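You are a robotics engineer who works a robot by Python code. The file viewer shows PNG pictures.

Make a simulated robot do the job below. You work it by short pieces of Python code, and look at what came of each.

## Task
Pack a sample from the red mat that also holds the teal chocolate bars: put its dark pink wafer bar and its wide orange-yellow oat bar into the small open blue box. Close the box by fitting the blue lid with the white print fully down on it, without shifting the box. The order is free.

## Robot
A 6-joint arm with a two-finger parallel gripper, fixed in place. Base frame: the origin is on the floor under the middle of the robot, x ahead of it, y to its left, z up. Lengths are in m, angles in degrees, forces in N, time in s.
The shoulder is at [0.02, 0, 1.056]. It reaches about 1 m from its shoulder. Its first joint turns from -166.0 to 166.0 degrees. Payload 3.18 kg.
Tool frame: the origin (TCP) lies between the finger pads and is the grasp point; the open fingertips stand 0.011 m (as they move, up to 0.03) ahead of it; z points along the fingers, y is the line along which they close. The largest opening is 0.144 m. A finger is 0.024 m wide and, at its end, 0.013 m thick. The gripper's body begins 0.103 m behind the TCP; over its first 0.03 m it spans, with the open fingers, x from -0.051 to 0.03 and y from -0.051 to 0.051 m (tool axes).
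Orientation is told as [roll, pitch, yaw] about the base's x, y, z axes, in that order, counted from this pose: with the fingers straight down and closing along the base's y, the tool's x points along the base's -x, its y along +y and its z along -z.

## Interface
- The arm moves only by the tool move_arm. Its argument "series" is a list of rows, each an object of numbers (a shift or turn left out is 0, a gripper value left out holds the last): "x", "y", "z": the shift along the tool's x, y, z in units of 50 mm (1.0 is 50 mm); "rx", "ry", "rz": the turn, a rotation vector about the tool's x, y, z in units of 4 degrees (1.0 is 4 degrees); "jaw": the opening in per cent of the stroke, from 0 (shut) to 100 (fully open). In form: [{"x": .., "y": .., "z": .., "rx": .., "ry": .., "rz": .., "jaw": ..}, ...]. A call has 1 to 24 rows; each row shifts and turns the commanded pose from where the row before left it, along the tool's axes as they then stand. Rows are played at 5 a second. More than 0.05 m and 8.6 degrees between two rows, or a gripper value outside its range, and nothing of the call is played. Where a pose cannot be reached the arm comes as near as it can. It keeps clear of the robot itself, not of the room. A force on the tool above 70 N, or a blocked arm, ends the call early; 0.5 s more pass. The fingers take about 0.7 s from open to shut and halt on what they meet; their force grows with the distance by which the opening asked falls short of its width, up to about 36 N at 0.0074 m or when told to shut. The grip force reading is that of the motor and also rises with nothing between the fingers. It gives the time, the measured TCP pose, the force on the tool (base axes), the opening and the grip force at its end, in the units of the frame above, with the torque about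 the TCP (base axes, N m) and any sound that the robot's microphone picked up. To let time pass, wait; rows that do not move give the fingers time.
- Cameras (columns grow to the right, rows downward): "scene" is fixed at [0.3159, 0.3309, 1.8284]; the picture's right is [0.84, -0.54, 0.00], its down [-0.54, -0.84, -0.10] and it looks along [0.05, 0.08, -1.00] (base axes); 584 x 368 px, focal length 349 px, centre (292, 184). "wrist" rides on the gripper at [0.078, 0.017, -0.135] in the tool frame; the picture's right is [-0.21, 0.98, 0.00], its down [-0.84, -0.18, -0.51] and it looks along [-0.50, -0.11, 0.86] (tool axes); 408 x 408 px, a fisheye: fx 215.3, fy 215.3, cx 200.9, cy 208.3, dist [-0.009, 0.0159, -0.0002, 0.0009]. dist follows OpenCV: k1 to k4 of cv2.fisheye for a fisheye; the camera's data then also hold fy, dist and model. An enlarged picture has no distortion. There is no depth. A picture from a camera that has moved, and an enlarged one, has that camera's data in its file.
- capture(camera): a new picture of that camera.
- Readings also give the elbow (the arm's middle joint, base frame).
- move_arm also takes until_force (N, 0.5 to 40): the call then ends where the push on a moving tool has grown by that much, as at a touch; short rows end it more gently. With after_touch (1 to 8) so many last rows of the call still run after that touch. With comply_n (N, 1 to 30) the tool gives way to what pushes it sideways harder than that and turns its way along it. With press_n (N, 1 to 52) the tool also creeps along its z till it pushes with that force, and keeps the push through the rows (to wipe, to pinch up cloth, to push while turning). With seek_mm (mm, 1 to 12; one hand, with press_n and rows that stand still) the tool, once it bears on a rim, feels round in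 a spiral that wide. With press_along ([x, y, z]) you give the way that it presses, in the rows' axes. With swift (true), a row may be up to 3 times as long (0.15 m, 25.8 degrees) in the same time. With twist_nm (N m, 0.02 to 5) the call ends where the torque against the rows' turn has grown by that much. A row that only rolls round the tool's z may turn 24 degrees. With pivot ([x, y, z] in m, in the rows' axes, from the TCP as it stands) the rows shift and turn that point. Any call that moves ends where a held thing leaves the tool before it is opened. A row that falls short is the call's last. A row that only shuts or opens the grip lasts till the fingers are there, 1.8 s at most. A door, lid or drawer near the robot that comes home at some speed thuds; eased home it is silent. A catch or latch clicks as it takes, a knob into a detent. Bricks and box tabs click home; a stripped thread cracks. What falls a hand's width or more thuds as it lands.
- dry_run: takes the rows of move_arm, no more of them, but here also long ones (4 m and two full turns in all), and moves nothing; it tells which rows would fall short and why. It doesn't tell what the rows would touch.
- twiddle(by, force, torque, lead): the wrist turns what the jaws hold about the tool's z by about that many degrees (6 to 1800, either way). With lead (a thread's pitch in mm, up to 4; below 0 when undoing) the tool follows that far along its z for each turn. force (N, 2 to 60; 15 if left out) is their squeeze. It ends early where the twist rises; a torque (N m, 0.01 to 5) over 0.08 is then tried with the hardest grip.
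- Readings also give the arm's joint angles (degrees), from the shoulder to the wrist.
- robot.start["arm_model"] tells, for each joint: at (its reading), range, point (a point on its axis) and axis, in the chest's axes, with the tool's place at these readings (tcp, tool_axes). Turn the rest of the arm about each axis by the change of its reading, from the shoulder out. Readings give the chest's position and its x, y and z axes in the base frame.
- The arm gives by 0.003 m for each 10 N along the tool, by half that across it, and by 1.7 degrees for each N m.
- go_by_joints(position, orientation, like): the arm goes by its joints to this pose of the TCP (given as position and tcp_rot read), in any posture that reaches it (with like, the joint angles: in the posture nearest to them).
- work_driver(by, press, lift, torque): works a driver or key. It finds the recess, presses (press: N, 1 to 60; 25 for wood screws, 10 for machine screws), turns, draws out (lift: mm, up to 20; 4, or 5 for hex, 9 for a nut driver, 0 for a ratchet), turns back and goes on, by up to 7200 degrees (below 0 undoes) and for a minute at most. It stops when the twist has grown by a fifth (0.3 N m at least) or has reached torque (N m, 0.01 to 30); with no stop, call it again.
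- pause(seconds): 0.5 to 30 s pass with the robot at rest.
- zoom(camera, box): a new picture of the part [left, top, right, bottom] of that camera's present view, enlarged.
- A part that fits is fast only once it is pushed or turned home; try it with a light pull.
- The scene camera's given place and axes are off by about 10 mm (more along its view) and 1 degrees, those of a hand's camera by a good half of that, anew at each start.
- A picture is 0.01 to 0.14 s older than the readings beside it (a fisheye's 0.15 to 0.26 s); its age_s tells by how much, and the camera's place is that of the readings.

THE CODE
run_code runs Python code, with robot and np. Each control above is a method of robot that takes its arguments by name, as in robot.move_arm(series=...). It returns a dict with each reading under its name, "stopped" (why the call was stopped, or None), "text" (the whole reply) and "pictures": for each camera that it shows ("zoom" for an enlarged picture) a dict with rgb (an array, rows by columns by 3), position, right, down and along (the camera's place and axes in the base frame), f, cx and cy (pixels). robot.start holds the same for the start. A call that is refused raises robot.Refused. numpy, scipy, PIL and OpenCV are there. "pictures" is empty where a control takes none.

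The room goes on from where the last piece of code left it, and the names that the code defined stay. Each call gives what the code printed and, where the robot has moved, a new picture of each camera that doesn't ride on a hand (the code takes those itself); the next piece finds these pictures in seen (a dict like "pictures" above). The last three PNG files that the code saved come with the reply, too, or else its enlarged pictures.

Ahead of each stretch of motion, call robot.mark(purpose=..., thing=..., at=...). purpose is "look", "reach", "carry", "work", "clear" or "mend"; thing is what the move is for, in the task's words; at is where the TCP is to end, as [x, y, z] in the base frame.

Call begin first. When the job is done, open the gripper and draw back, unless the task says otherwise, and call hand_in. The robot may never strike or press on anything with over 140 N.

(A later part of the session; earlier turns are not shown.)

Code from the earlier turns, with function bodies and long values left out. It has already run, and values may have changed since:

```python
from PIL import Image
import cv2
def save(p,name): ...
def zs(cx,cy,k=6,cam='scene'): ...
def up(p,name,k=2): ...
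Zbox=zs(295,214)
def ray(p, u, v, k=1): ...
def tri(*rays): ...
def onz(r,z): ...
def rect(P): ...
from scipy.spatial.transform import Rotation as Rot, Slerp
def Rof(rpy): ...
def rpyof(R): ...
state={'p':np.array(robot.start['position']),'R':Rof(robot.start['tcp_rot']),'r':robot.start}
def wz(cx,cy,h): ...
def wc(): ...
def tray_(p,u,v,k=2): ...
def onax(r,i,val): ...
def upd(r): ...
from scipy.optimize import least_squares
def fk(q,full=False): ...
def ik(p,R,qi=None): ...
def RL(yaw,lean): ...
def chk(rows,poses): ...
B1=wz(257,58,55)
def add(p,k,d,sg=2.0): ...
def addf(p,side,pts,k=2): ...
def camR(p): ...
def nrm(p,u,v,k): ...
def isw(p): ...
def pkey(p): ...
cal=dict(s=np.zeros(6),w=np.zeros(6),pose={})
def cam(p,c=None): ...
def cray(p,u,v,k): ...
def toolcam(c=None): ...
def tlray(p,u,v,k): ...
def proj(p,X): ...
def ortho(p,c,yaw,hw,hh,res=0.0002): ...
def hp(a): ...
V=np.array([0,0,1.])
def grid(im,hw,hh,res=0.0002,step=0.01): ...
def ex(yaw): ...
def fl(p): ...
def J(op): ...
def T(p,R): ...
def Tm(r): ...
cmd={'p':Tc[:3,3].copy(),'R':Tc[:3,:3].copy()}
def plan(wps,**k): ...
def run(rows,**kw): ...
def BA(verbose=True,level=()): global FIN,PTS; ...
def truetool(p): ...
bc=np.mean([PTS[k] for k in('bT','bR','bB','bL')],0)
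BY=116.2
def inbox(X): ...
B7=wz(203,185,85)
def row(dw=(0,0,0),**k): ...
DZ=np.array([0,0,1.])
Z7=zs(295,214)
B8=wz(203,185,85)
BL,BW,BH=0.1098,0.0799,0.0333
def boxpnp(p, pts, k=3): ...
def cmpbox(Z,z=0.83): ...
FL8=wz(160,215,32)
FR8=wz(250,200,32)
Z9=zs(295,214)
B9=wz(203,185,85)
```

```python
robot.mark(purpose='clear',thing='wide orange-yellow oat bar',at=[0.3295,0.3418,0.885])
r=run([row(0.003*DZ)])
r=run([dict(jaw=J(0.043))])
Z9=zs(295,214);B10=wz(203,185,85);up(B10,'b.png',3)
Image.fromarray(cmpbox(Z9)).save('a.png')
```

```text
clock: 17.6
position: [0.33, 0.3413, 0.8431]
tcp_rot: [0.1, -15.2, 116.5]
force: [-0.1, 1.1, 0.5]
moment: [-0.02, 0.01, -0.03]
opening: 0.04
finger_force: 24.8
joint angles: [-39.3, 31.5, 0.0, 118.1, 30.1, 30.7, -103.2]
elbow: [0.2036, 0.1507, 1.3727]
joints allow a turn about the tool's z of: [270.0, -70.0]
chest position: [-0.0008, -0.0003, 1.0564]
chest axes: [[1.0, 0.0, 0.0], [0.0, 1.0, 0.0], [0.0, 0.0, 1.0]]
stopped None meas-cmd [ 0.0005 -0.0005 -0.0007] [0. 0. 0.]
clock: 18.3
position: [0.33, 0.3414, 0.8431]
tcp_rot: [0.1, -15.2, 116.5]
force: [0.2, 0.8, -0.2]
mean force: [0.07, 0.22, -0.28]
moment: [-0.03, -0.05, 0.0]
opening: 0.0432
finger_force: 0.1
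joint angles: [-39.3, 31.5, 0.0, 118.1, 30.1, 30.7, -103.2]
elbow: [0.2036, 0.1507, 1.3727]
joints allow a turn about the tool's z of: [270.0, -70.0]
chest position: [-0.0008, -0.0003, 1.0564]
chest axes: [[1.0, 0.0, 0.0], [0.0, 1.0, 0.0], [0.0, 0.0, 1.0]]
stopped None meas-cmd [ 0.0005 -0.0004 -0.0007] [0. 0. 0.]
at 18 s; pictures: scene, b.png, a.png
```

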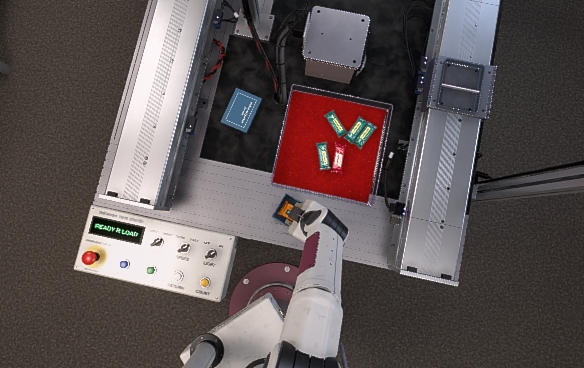

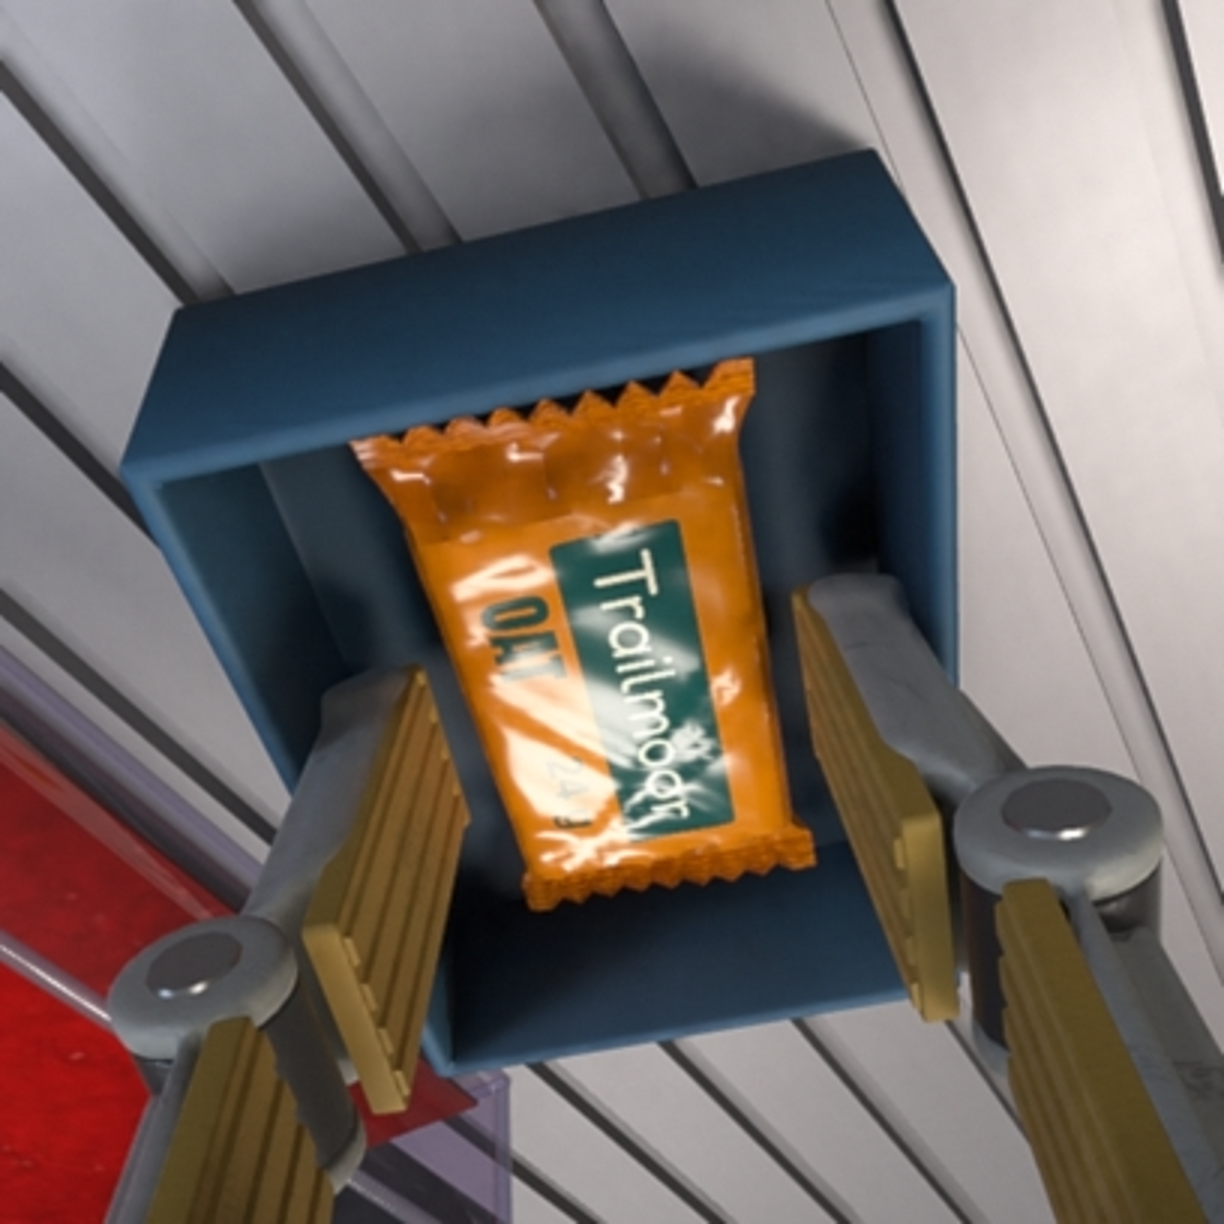

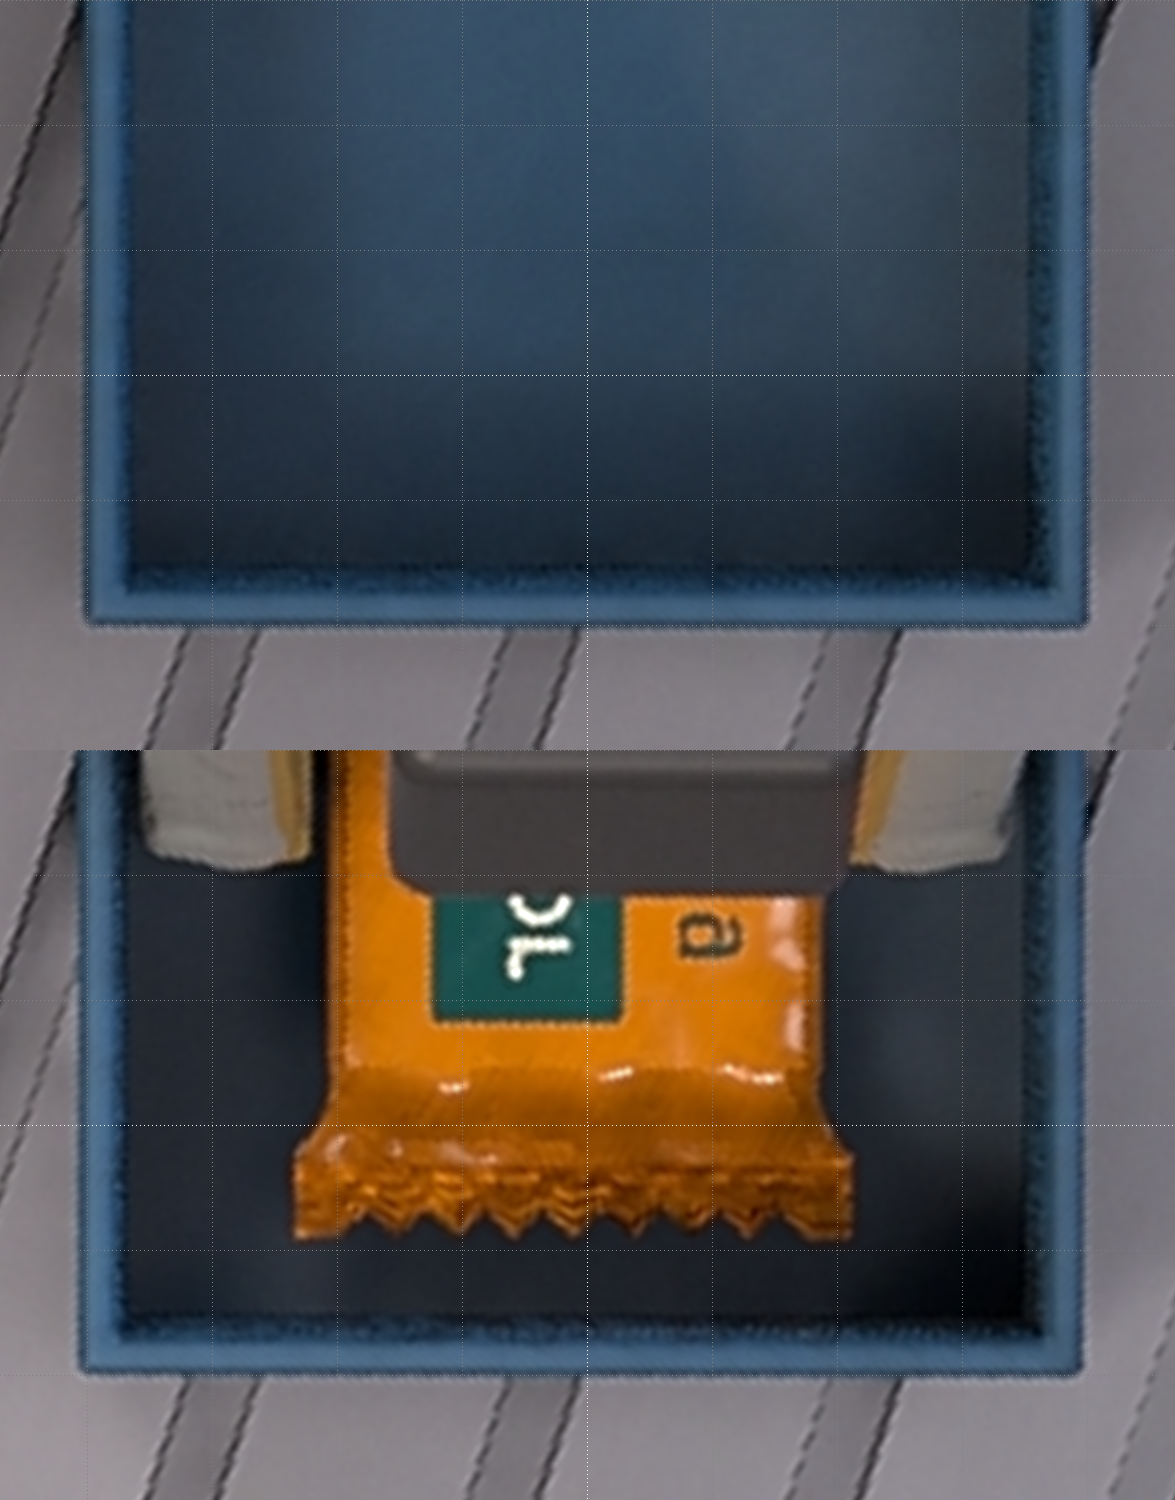

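```python
Q=[PTS[k] for k in('qc1','qc2','qc3','qc4')];print(rect(Q));qc=np.mean(Q,0)
print(rect([PTS[k] for k in('q1','q2','q3','q4')]))
Zp10=zs(333,158,6)
Image.fromarray(grid(ortho(Zp10,[qc[0],qc[1],0.808],47.5,.06,.05,.0001),.06,.05,.0001)).save('a.png')
```

```text
(array([0.5293, 0.419 , 0.8101]), [0.0344, 0.0883, 0.0343, 0.0883], [137.4, 47.3, -42.4, -132.5])
(array([0.5262, 0.4154, 0.8132]), [0.0201, 0.0366, 0.0202, 0.0359], [-56.0, 47.7, 126.2, -132.0])
at 18 s; pictures: a.png
```

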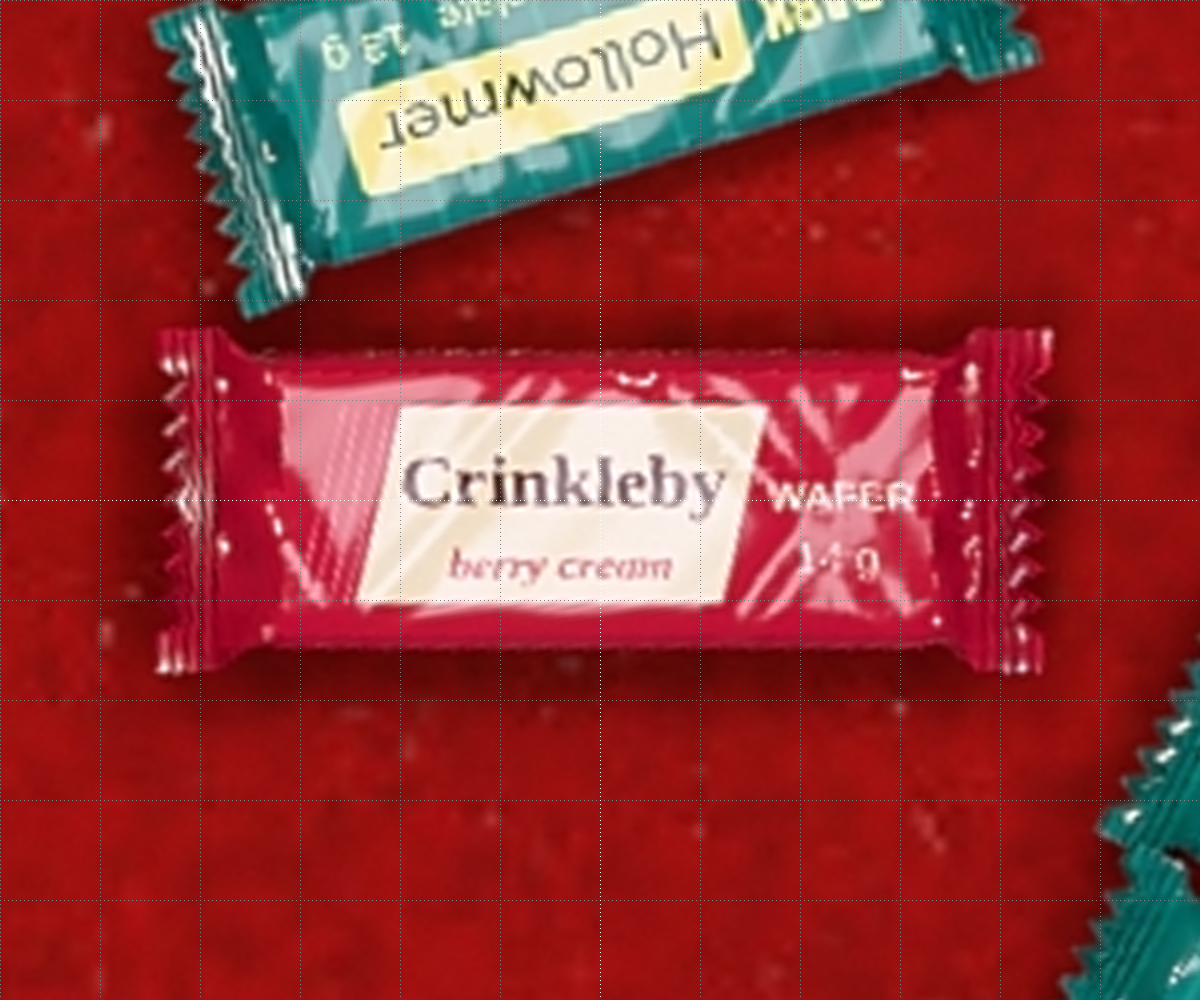

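```python
rows,poses=plan([(cmd['p']+0.035*DZ,cmd['R'])],speed=0.014,ease=(True,False))
r=run(rows)
Z11=zs(295,214)
Image.fromarray(cmpbox(Z11)).save('a.png')
B11=wz(203,170,75);up(B11,'b.png',2)
PY=47.4;R=RL(PY,8)
tip=np.array([qc[0],qc[1],0.8052])+0.018*ex(PY)-0.0007*ex(PY+90);gp=tip-0.0325*R[:,2];print(gp)
hv=gp+0.025*DZ
rows,poses=plan([([0.345,0.348,0.905],RL(110,14.5)),([0.50,0.415,0.898],RL(54,9)),(hv,R)],speed=0.04,rs=7.5,jaw=J(0.036),jw=(0.3,0.35))
print(np.array([p for p,_ in poses]));ok=chk(rows,poses)
```

```text
clock: 19.6
position: [0.3326, 0.3424, 0.8793]
tcp_rot: [0.1, -15.2, 116.4]
force: [-0.1, -0.2, 0.0]
moment: [0.02, 0.0, 0.01]
opening: 0.0432
finger_force: 0.0
joint angles: [-39.2, 27.6, 0.0, 116.9, 26.4, 35.1, -98.9]
elbow: [0.1887, 0.1385, 1.3858]
joints allow a turn about the tool's z of: [270.0, -70.0]
chest position: [-0.0008, -0.0003, 1.0564]
chest axes: [[1.0, 0.0, 0.0], [0.0, 1.0, 0.0], [0.0, 0.0, 1.0]]
stopped None meas-cmd [0.0031 0.0006 0.0005] [ 0.   0.  -0.1]
[0.539  0.4284 0.8374]
[[0.3358 0.3443 0.8927]
 [0.349  0.3497 0.905 ]
 [0.3667 0.3572 0.9049]
 [0.3845 0.3652 0.9046]
 [0.4028 0.3735 0.9042]
 [0.4216 0.382  0.9034]
 [0.4412 0.3908 0.9024]
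 [0.4618 0.3997 0.9011]
 [0.4836 0.4086 0.8994]
 [0.5071 0.4176 0.8952]
 [0.5281 0.4248 0.8743]
 [0.539  0.4284 0.8624]]
n 12 qmin [-40.   25.8   0.   70.8   1.5  36.3 -94.3] qmax [-39.1  51.3   0.  116.   24.8  49.9  -9.2]
max step 0.0304556430906337 7.084243010367729
every row is in reach
at 20 s; pictures: scene, a.png, b.png
```

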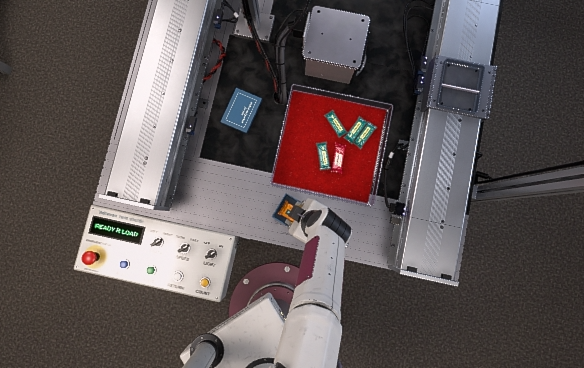

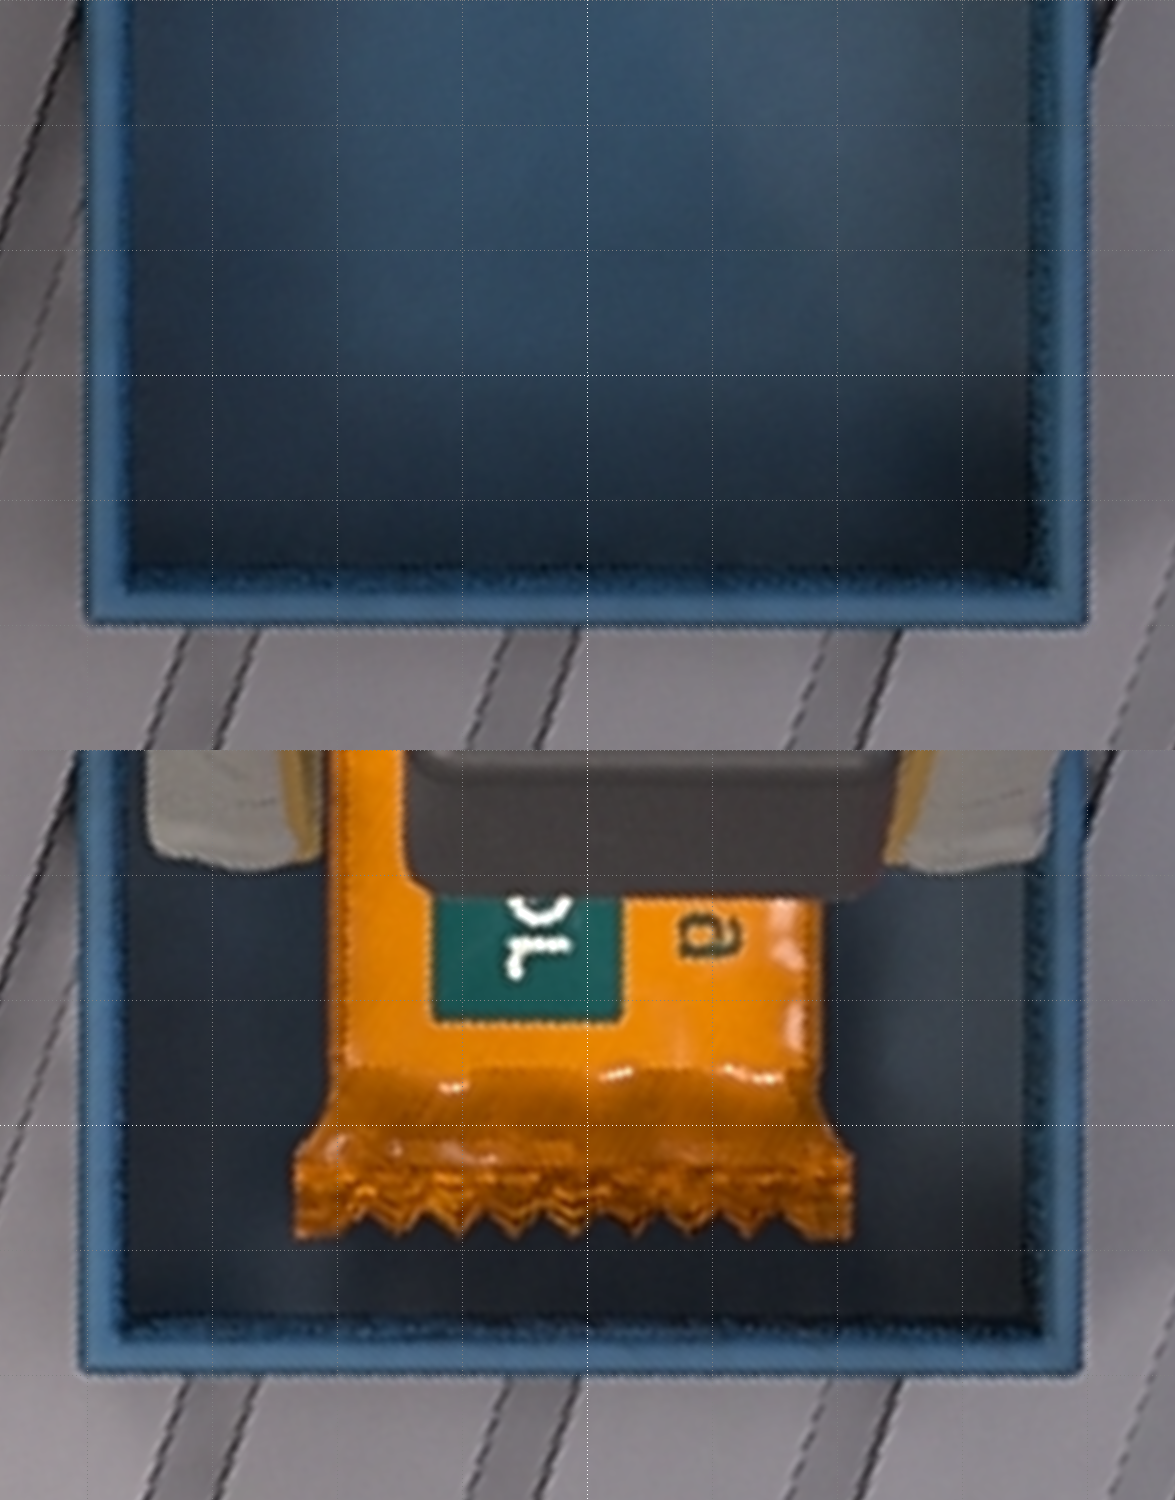

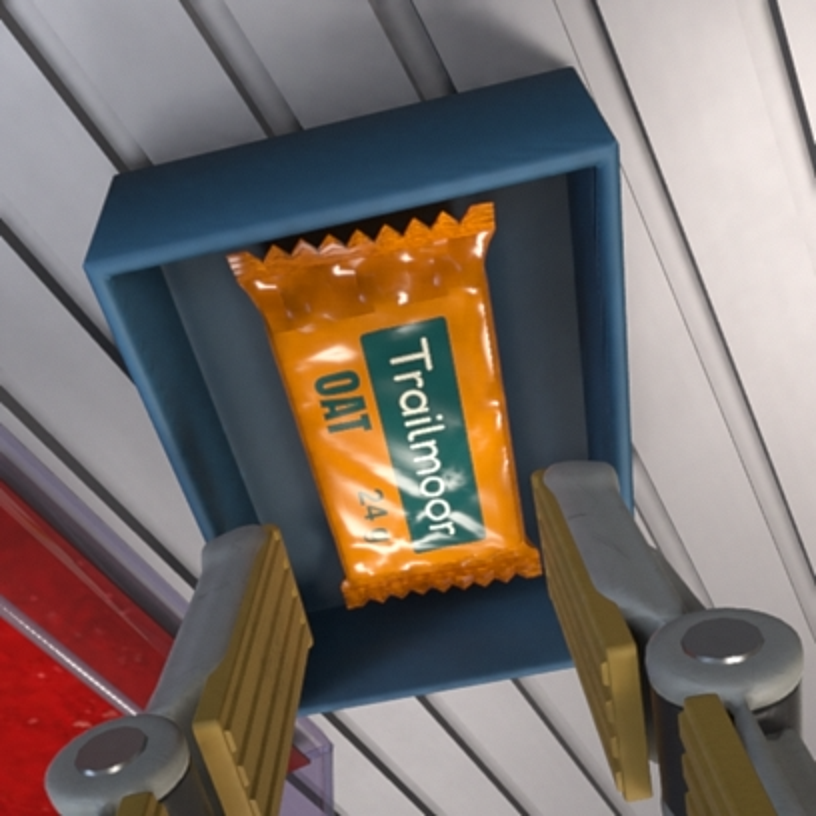

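```python
robot.mark(purpose='reach',thing='dark pink wafer bar',at=fl(gp))
r=run(rows)
W12=wc();P12=wz(212,165,68);up(P12,'a.png',3);up(W12,'b.png',2)
```

```text
clock: 22.4
position: [0.5414, 0.4297, 0.8617]
tcp_rot: [0.1, -8.2, 47.5]
force: [-0.4, -0.3, 0.7]
moment: [0.02, 0.01, -0.03]
opening: 0.0359
finger_force: 0.1
joint angles: [-39.0, 51.6, 0.0, 70.4, 1.7, 50.0, -9.5]
elbow: [0.2786, 0.2071, 1.2716]
joints allow a turn about the tool's z of: [180.0, -160.0]
chest position: [-0.0008, -0.0003, 1.0564]
chest axes: [[1.0, 0.0, 0.0], [0.0, 1.0, 0.0], [0.0, 0.0, 1.0]]
stopped None meas-cmd [ 0.0024  0.0013 -0.0007] [ 0.1 -0.2  0.1]
at 22 s; pictures: scene, a.png, b.png
```

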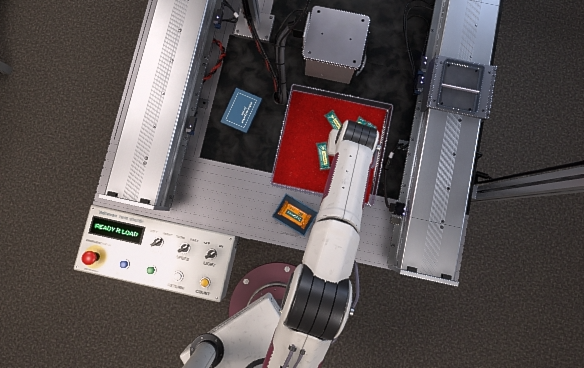

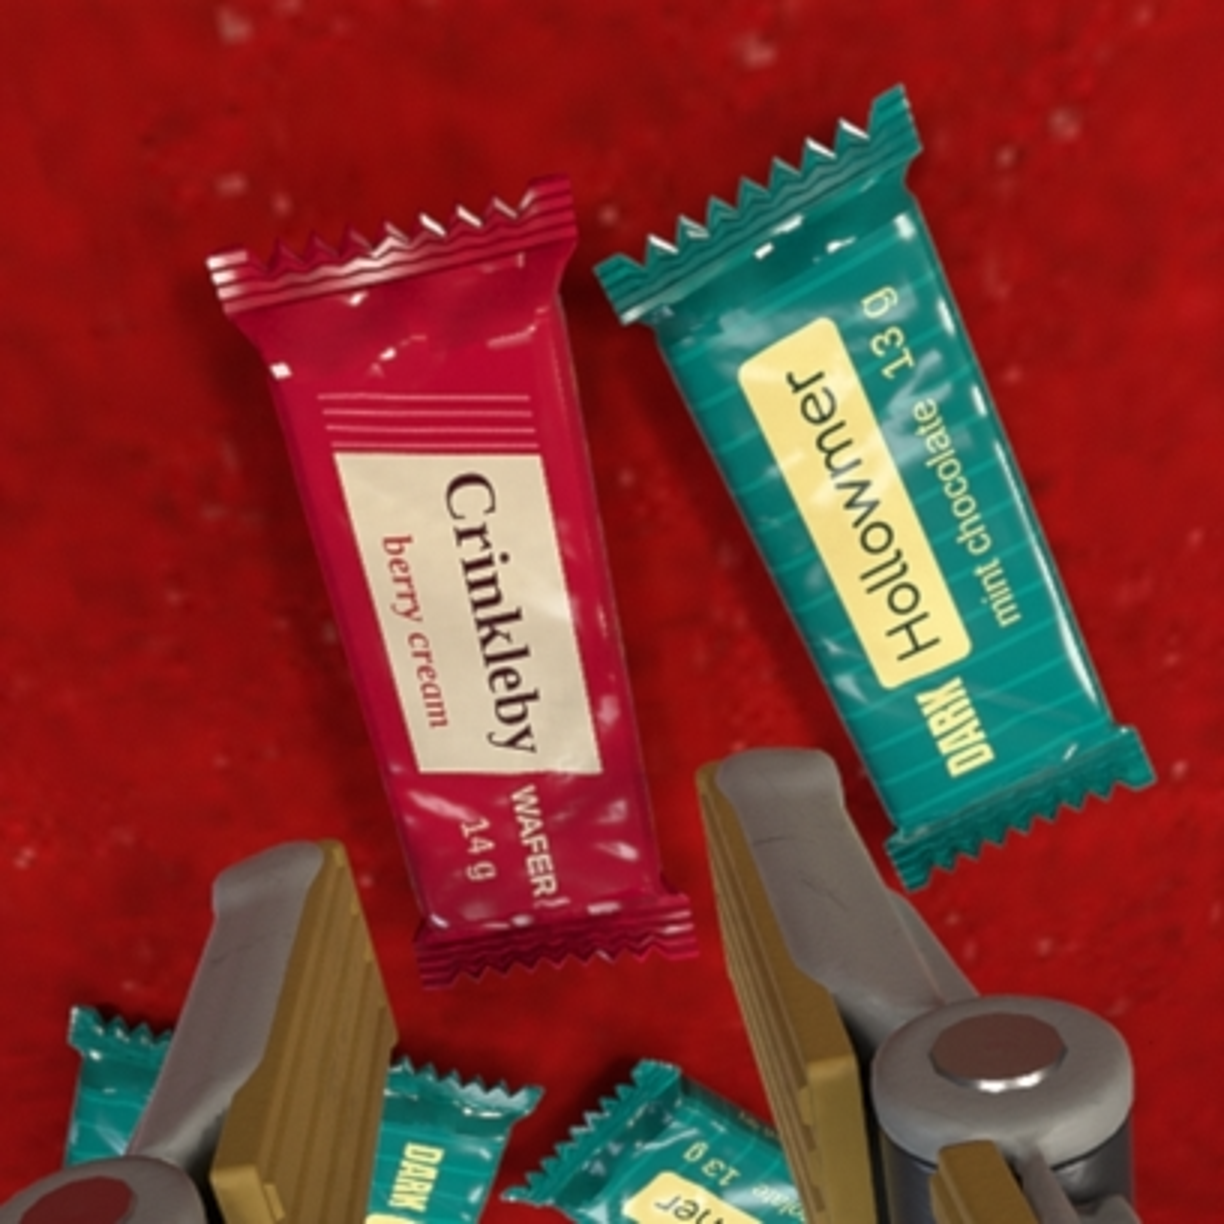

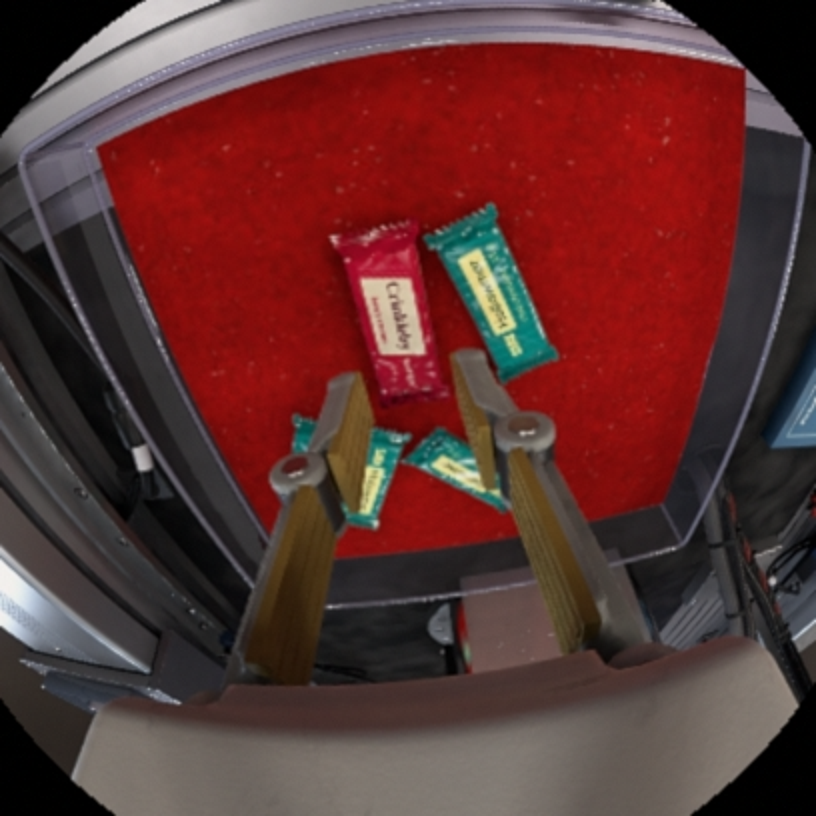

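```python
add(P12,3,dict(q1=(541,456),q2=(334,453),q3=(419,773),q4=(602,773),qc1=(206,256),qc2=(568,174),qc3=(697,958),qc4=(423,989),uc1=(902,83),uc2=(593,268),uc3=(908,892)),3)
addf(P12,-1,[(340,840),(399,1037),None,(260,1170)],3);addf(P12,1,[(696,772),(728,968),None,(806,1066)],3)
sol=BA(False)
Q=[PTS[k] for k in('qc1','qc2','qc3','qc4')];qc=np.mean(Q,0)
a,S=truetool(P12);print(a,a-state['p'],rpyof(S),PTS['q1'],PTS['q3'],PTS['m3'],PTS['m4'])
def inq(X): d=np.array(X)-qc;return np.array([d@ex(PY),d@ex(PY+90),X[2]])
im=grid(ortho(P12,[qc[0],qc[1],0.81],PY,.06,.05,.0001),.06,.05,.0001)
for sd in(-1,1):
    P=np.array([inq(a+S@[x,sd*y,0.031]) for x,y in((.012,.018),(-.012,.018),(-.012,.0315),(.012,.0315))]);print(P)
    cv2.polylines(im,[np.c_[(P[:,0]+.06)/.0001,(.05-P[:,1])/.0001].astype(np.int32)],True,(255,255,0),2)
Image.fromarray(im).save('a.png')
```

```text
rms 0.5469018758316969 max 3.7806767353944 frms 0.48766308244986434
scene [ 0.0066 -0.0005 -0.0137  0.0109 -0.0138  0.0018] 
wrist [-0.005  -0.0036  0.008   0.0073  0.0041  0.006 ] 
toolcam [ 0.0771  0.0119 -0.1268] 
finger [ 0.0117  0.0115  0.0559 -0.      0.0019] [0.0359, 0.0545, 0.0604, 0.0931, 0.1435] [0.0293 0.0289 0.0287 0.025  0.0104]
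[0.5386 0.4298 0.8618] [-0.0028  0.0001  0.0001] [ 0.2779 -8.1256 47.6955] [0.5089 0.4104 0.8117] [0.5451 0.4207 0.8114] [0.498  0.3614 0.8   ] [0.4718 0.4017 0.8001]
[[ 0.0065 -0.0168  0.8293]
 [ 0.0303 -0.0166  0.8327]
 [ 0.0304 -0.0301  0.8326]
 [ 0.0066 -0.0303  0.8293]]
[[0.0063 0.0192 0.8295]
 [0.0301 0.0194 0.8329]
 [0.03   0.0329 0.8329]
 [0.0062 0.0327 0.8296]]
at 22 s; pictures: a.png
```

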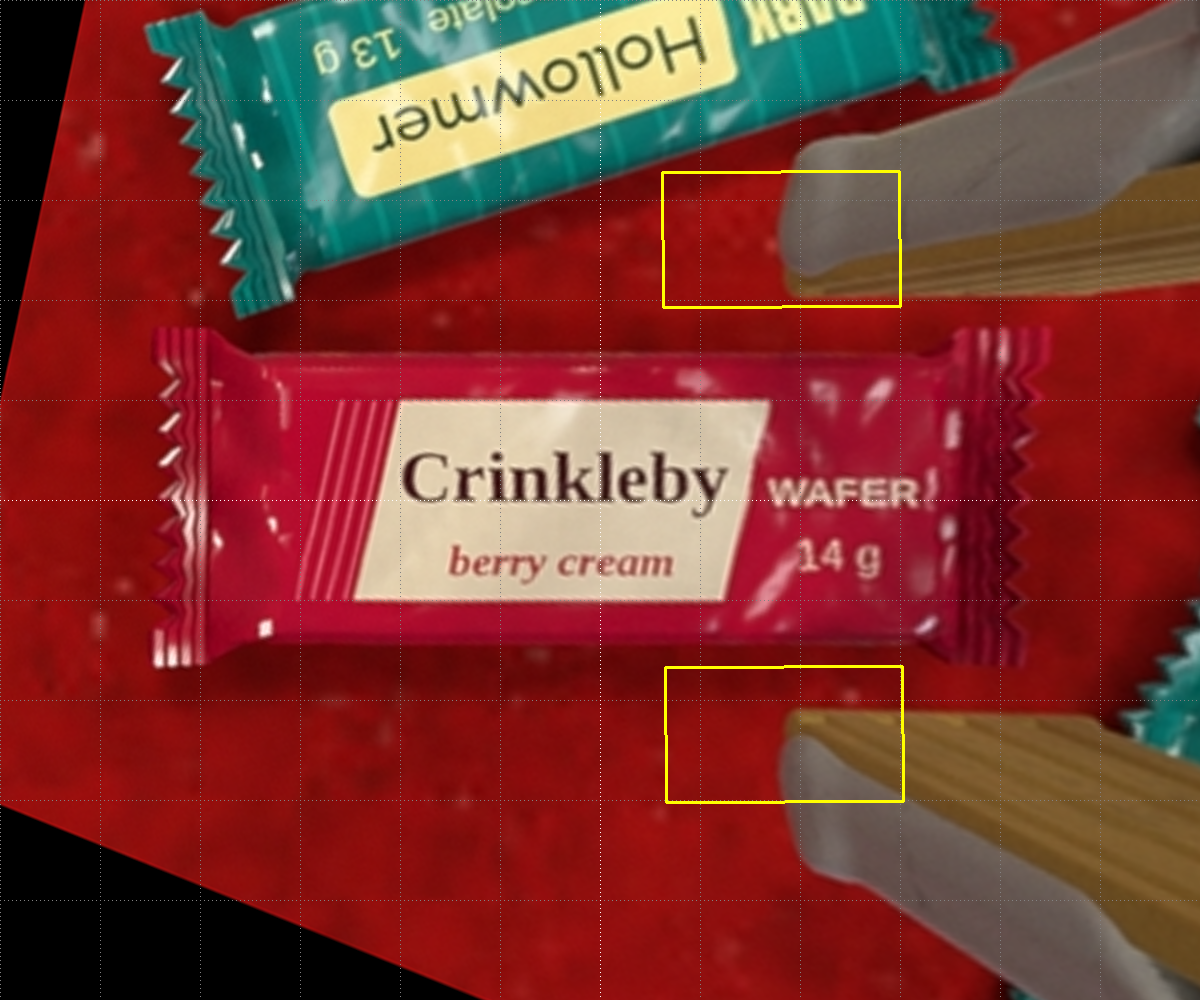

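```python
a=cmd['p']-0.0017*ex(PY+90)
rows,poses=plan([(a-0.010*DZ,cmd['R']),(a-0.0255*DZ,cmd['R'])],speed=0.008)
r=run(rows)
P13=wz(212,175,68);up(P13,'a.png',3)
```

```text
clock: 23.9
position: [0.5399, 0.4275, 0.8376]
tcp_rot: [0.1, -8.3, 47.5]
force: [0.2, -0.3, 0.1]
moment: [-0.01, -0.03, -0.03]
opening: 0.0359
finger_force: 0.0
joint angles: [-38.8, 53.1, 0.0, 71.9, 1.9, 46.8, -9.9]
elbow: [0.2824, 0.2144, 1.2627]
joints allow a turn about the tool's z of: [180.0, -160.0]
chest position: [-0.0008, -0.0003, 1.0564]
chest axes: [[1.0, 0.0, 0.0], [0.0, 1.0, 0.0], [0.0, 0.0, 1.0]]
stopped None meas-cmd [-0.0003  0.0003  0.0007] [ 0.1 -0.3  0.1]
at 24 s; pictures: scene, a.png
```

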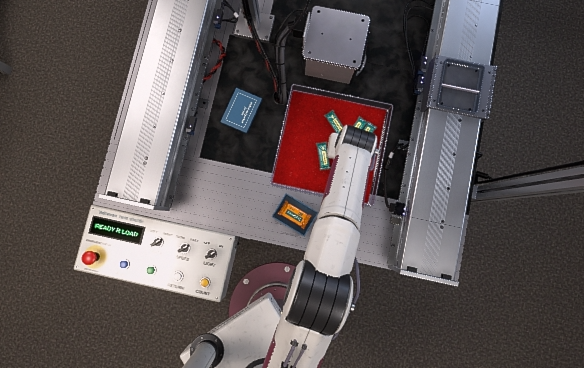

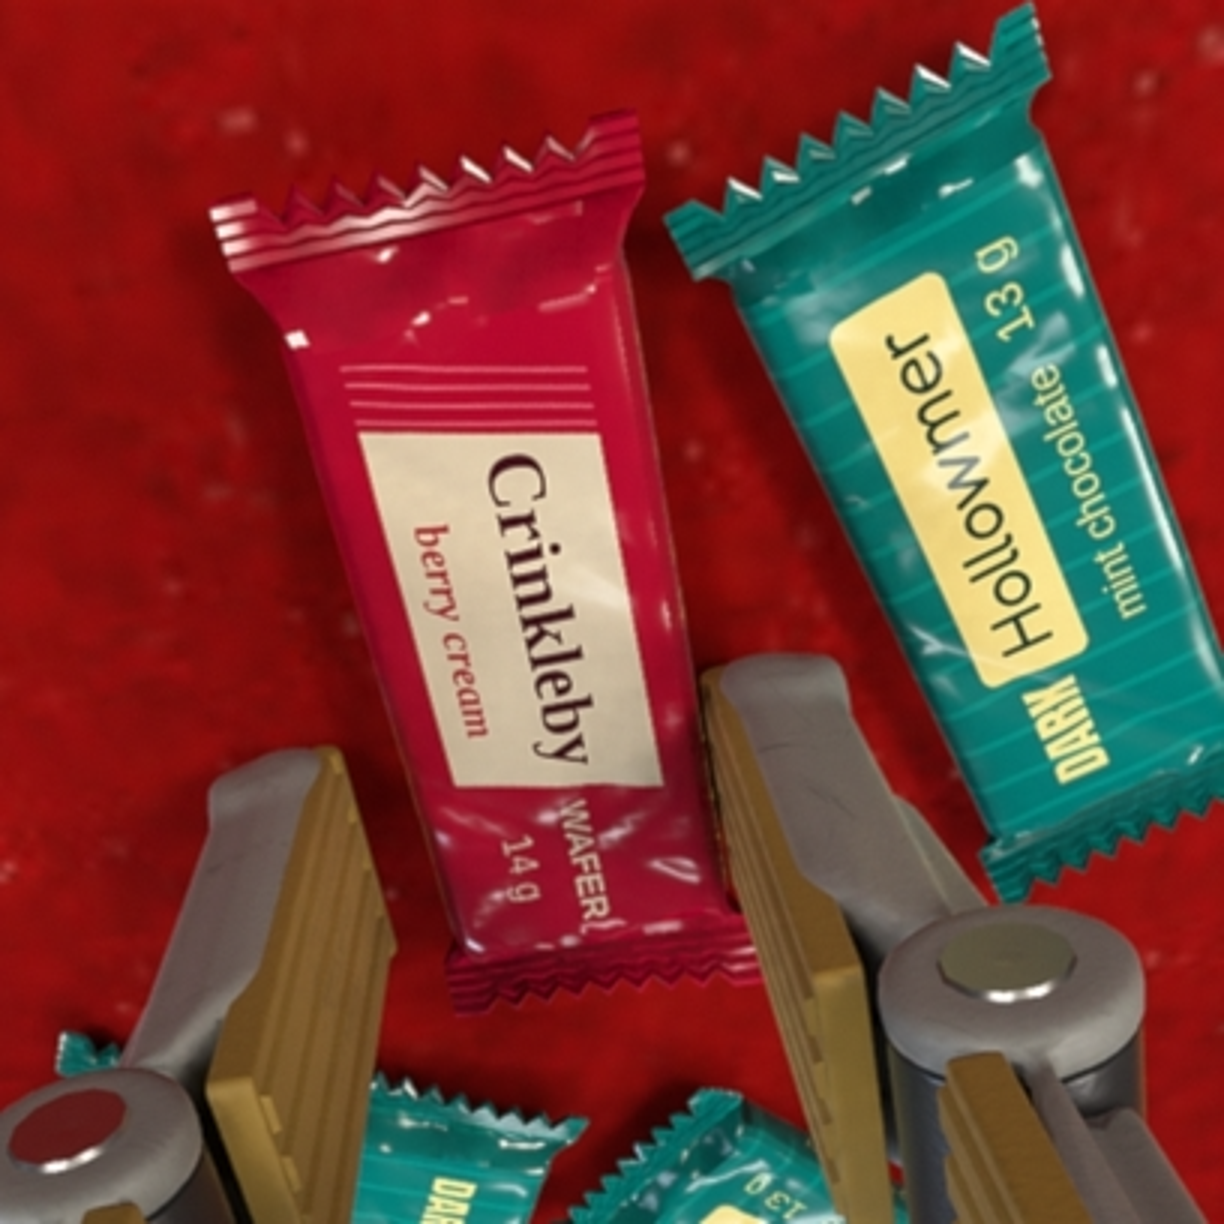

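```python
def resect(p,d,k=3):
    key=pkey(p)
    def f(x):
        cal['pose'][key]=x
        return np.r_[np.concatenate([proj(p,PTS[n])*k-uv for n,uv in d.items()])/2,x/np.array([.002,.002,.002,.003,.003,.003])]
    s_=least_squares(f,np.zeros(6),x_scale=0.001);f(s_.x);print('resect max',np.abs(s_.fun).max());return truetool(p)
a,S=resect(P13,dict(q1=(598,434),q2=(359,433),q3=(454,786),q4=(663,785),qc1=(208,207),qc2=(636,109),qc4=(457,1012),uc1=(1031,2),uc2=(663,216)))
print(a,a-cmd['p'],a-state['p'])
for sd in(-1,1): print(np.array([inq(a+S@[x,sd*0.018,0.031]) for x in(.012,-.012)]))
```

```text
resect max 1.3633548957117227
[0.5422 0.4281 0.8374] [0.002  0.0009 0.0005] [ 0.0023  0.0006 -0.0002]
[[ 0.0078 -0.0206  0.8049]
 [ 0.0316 -0.0206  0.8085]]
[[0.0078 0.0154 0.8051]
 [0.0315 0.0154 0.8086]]
at 24 s; pictures: none, as the robot has not moved
```

```python
r=run([row(-0.0015*DZ+0.002*ex(PY+90)),dict(jaw=J(0.0262))])
P14=wz(212,175,68);up(P14,'a.png',3)
```

```text
clock: 25.0
position: [0.54, 0.4292, 0.8352]
tcp_rot: [0.0, -8.2, 47.5]
force: [0.7, 0.0, 2.3]
moment: [-0.07, -0.02, 0.01]
opening: 0.029
finger_force: 10.7
joint angles: [-39.0, 53.2, 0.0, 71.7, 1.7, 46.9, -9.6]
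elbow: [0.2833, 0.2126, 1.2622]
joints allow a turn about the tool's z of: [180.0, -160.0]
chest position: [-0.0008, -0.0003, 1.0564]
chest axes: [[1.0, 0.0, 0.0], [0.0, 1.0, 0.0], [0.0, 0.0, 1.0]]
stopped None meas-cmd [ 0.0013  0.0006 -0.0002] [ 0.  -0.2  0.1]
at 25 s; pictures: scene, a.png
```

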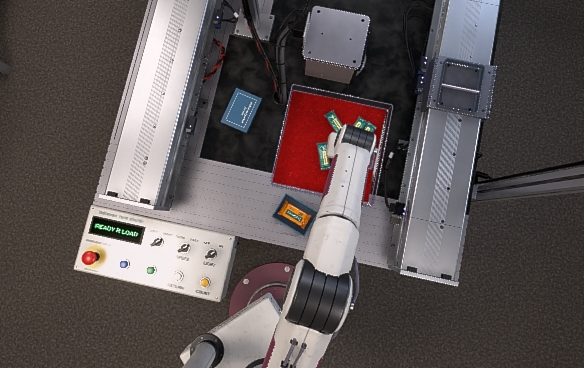

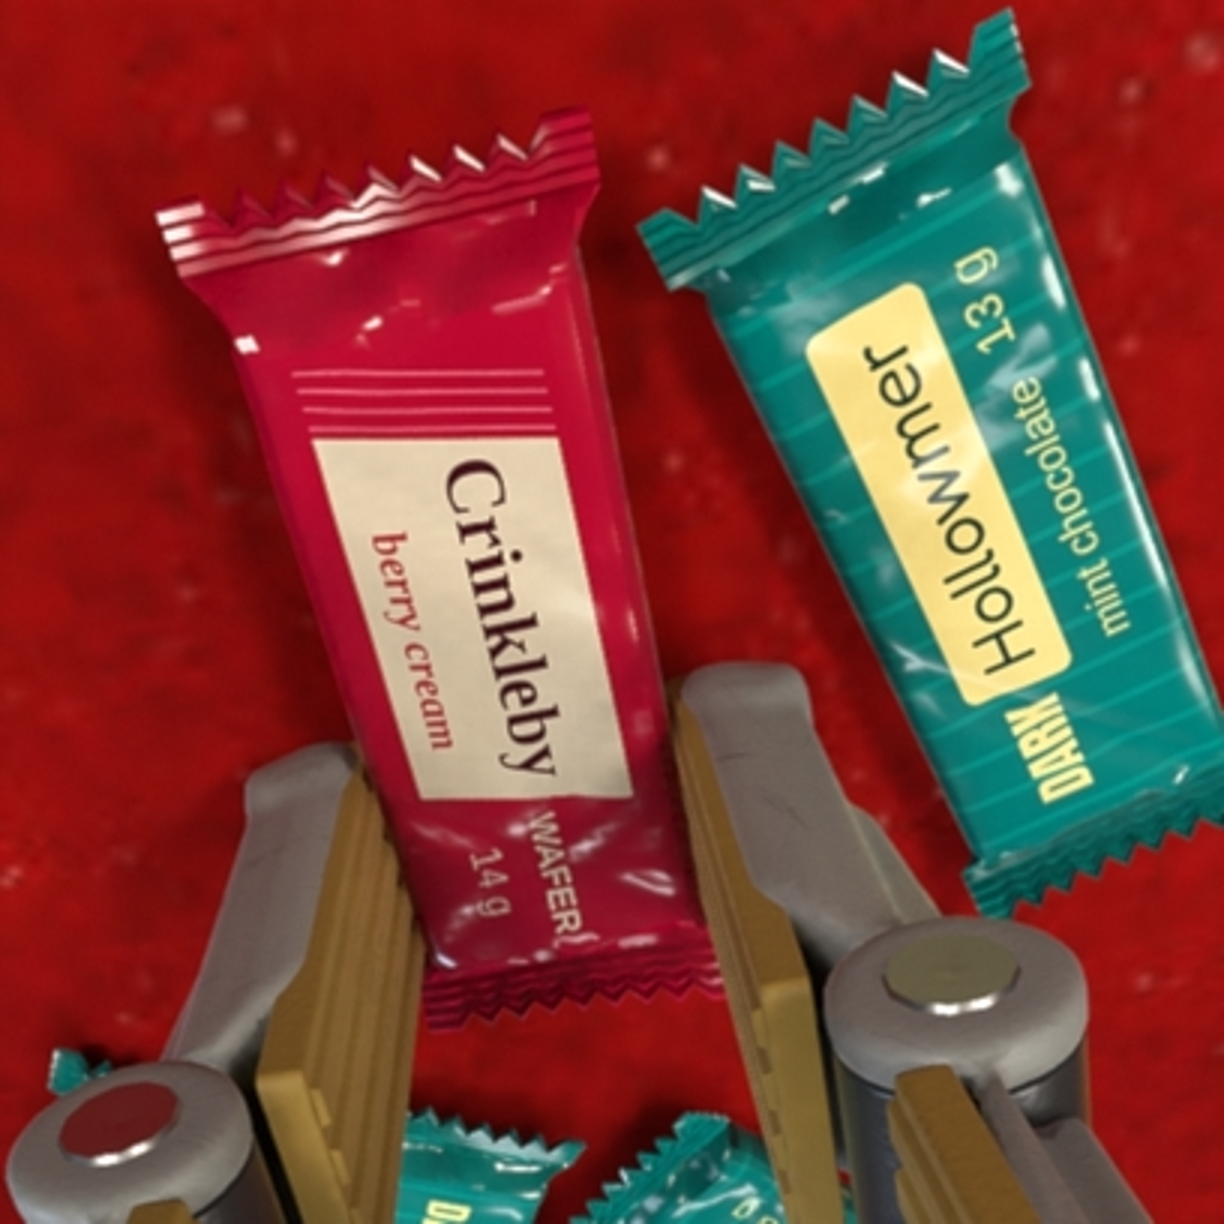

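```python
h=bc+0.0153*ex(BY)+0.0008*ex(BY+90);h[2]=0.876
p=cmd['p'];Rb=RL(116.3,8)
rows,poses=plan([(p+[-0.001,-0.001,0.03],cmd['R']),([0.50,0.417,0.90],RL(57,8)),([0.345,0.369,0.902],RL(110,8)),(h,Rb)],speed=0.035,rs=7.5)
print(np.array([p for p,_ in poses]))
if chk(rows,poses):
    robot.mark(purpose='carry',thing='dark pink wafer bar',at=fl([h[0],h[1],0.849]))
    r=run(rows)
    Z15=zs(295,214);B15=wz(203,160,85);up(B15,'b.png',3)
    Image.fromarray(grid(ortho(Z15,[bc[0],bc[1],0.84],BY,.07,.05,.00012),.07,.05,.00012)).save('a.png')
```

```text
[[0.5385 0.4284 0.8489]
 [0.536  0.4269 0.8716]
 [0.5104 0.4199 0.8966]
 [0.4868 0.4131 0.9004]
 [0.4658 0.4068 0.9009]
 [0.4455 0.4006 0.9013]
 [0.4257 0.3944 0.9016]
 [0.4061 0.3882 0.9018]
 [0.3864 0.382  0.9019]
 [0.3663 0.3757 0.902 ]
 [0.3457 0.3692 0.902 ]
 [0.3293 0.3641 0.8875]
 [0.321  0.3615 0.876 ]]
n 13 qmin [-46.   28.    0.   71.4   1.5  35.4 -80.9] qmax [-39.1  52.3   0.  114.   13.1  50.5  -9.2]
max step 0.03654268336576163 6.9328061889289225
every row is in reach
clock: 28.2
position: [0.3216, 0.3608, 0.8758]
tcp_rot: [0.2, -8.0, 116.4]
force: [-0.9, -0.3, 0.8]
moment: [-0.02, -0.01, 0.02]
opening: 0.029
finger_force: 10.1
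joint angles: [-45.7, 28.6, 0.0, 113.7, 13.2, 35.9, -81.3]
elbow: [0.1744, 0.1589, 1.3848]
joints allow a turn about the tool's z of: [250.0, -90.0]
chest position: [-0.0008, -0.0003, 1.0564]
chest axes: [[1.0, 0.0, 0.0], [0.0, 1.0, 0.0], [0.0, 0.0, 1.0]]
stopped None meas-cmd [ 0.0006 -0.0007 -0.0002] [0.2 0.  0.1]
at 28 s; pictures: scene, b.png, a.png
```

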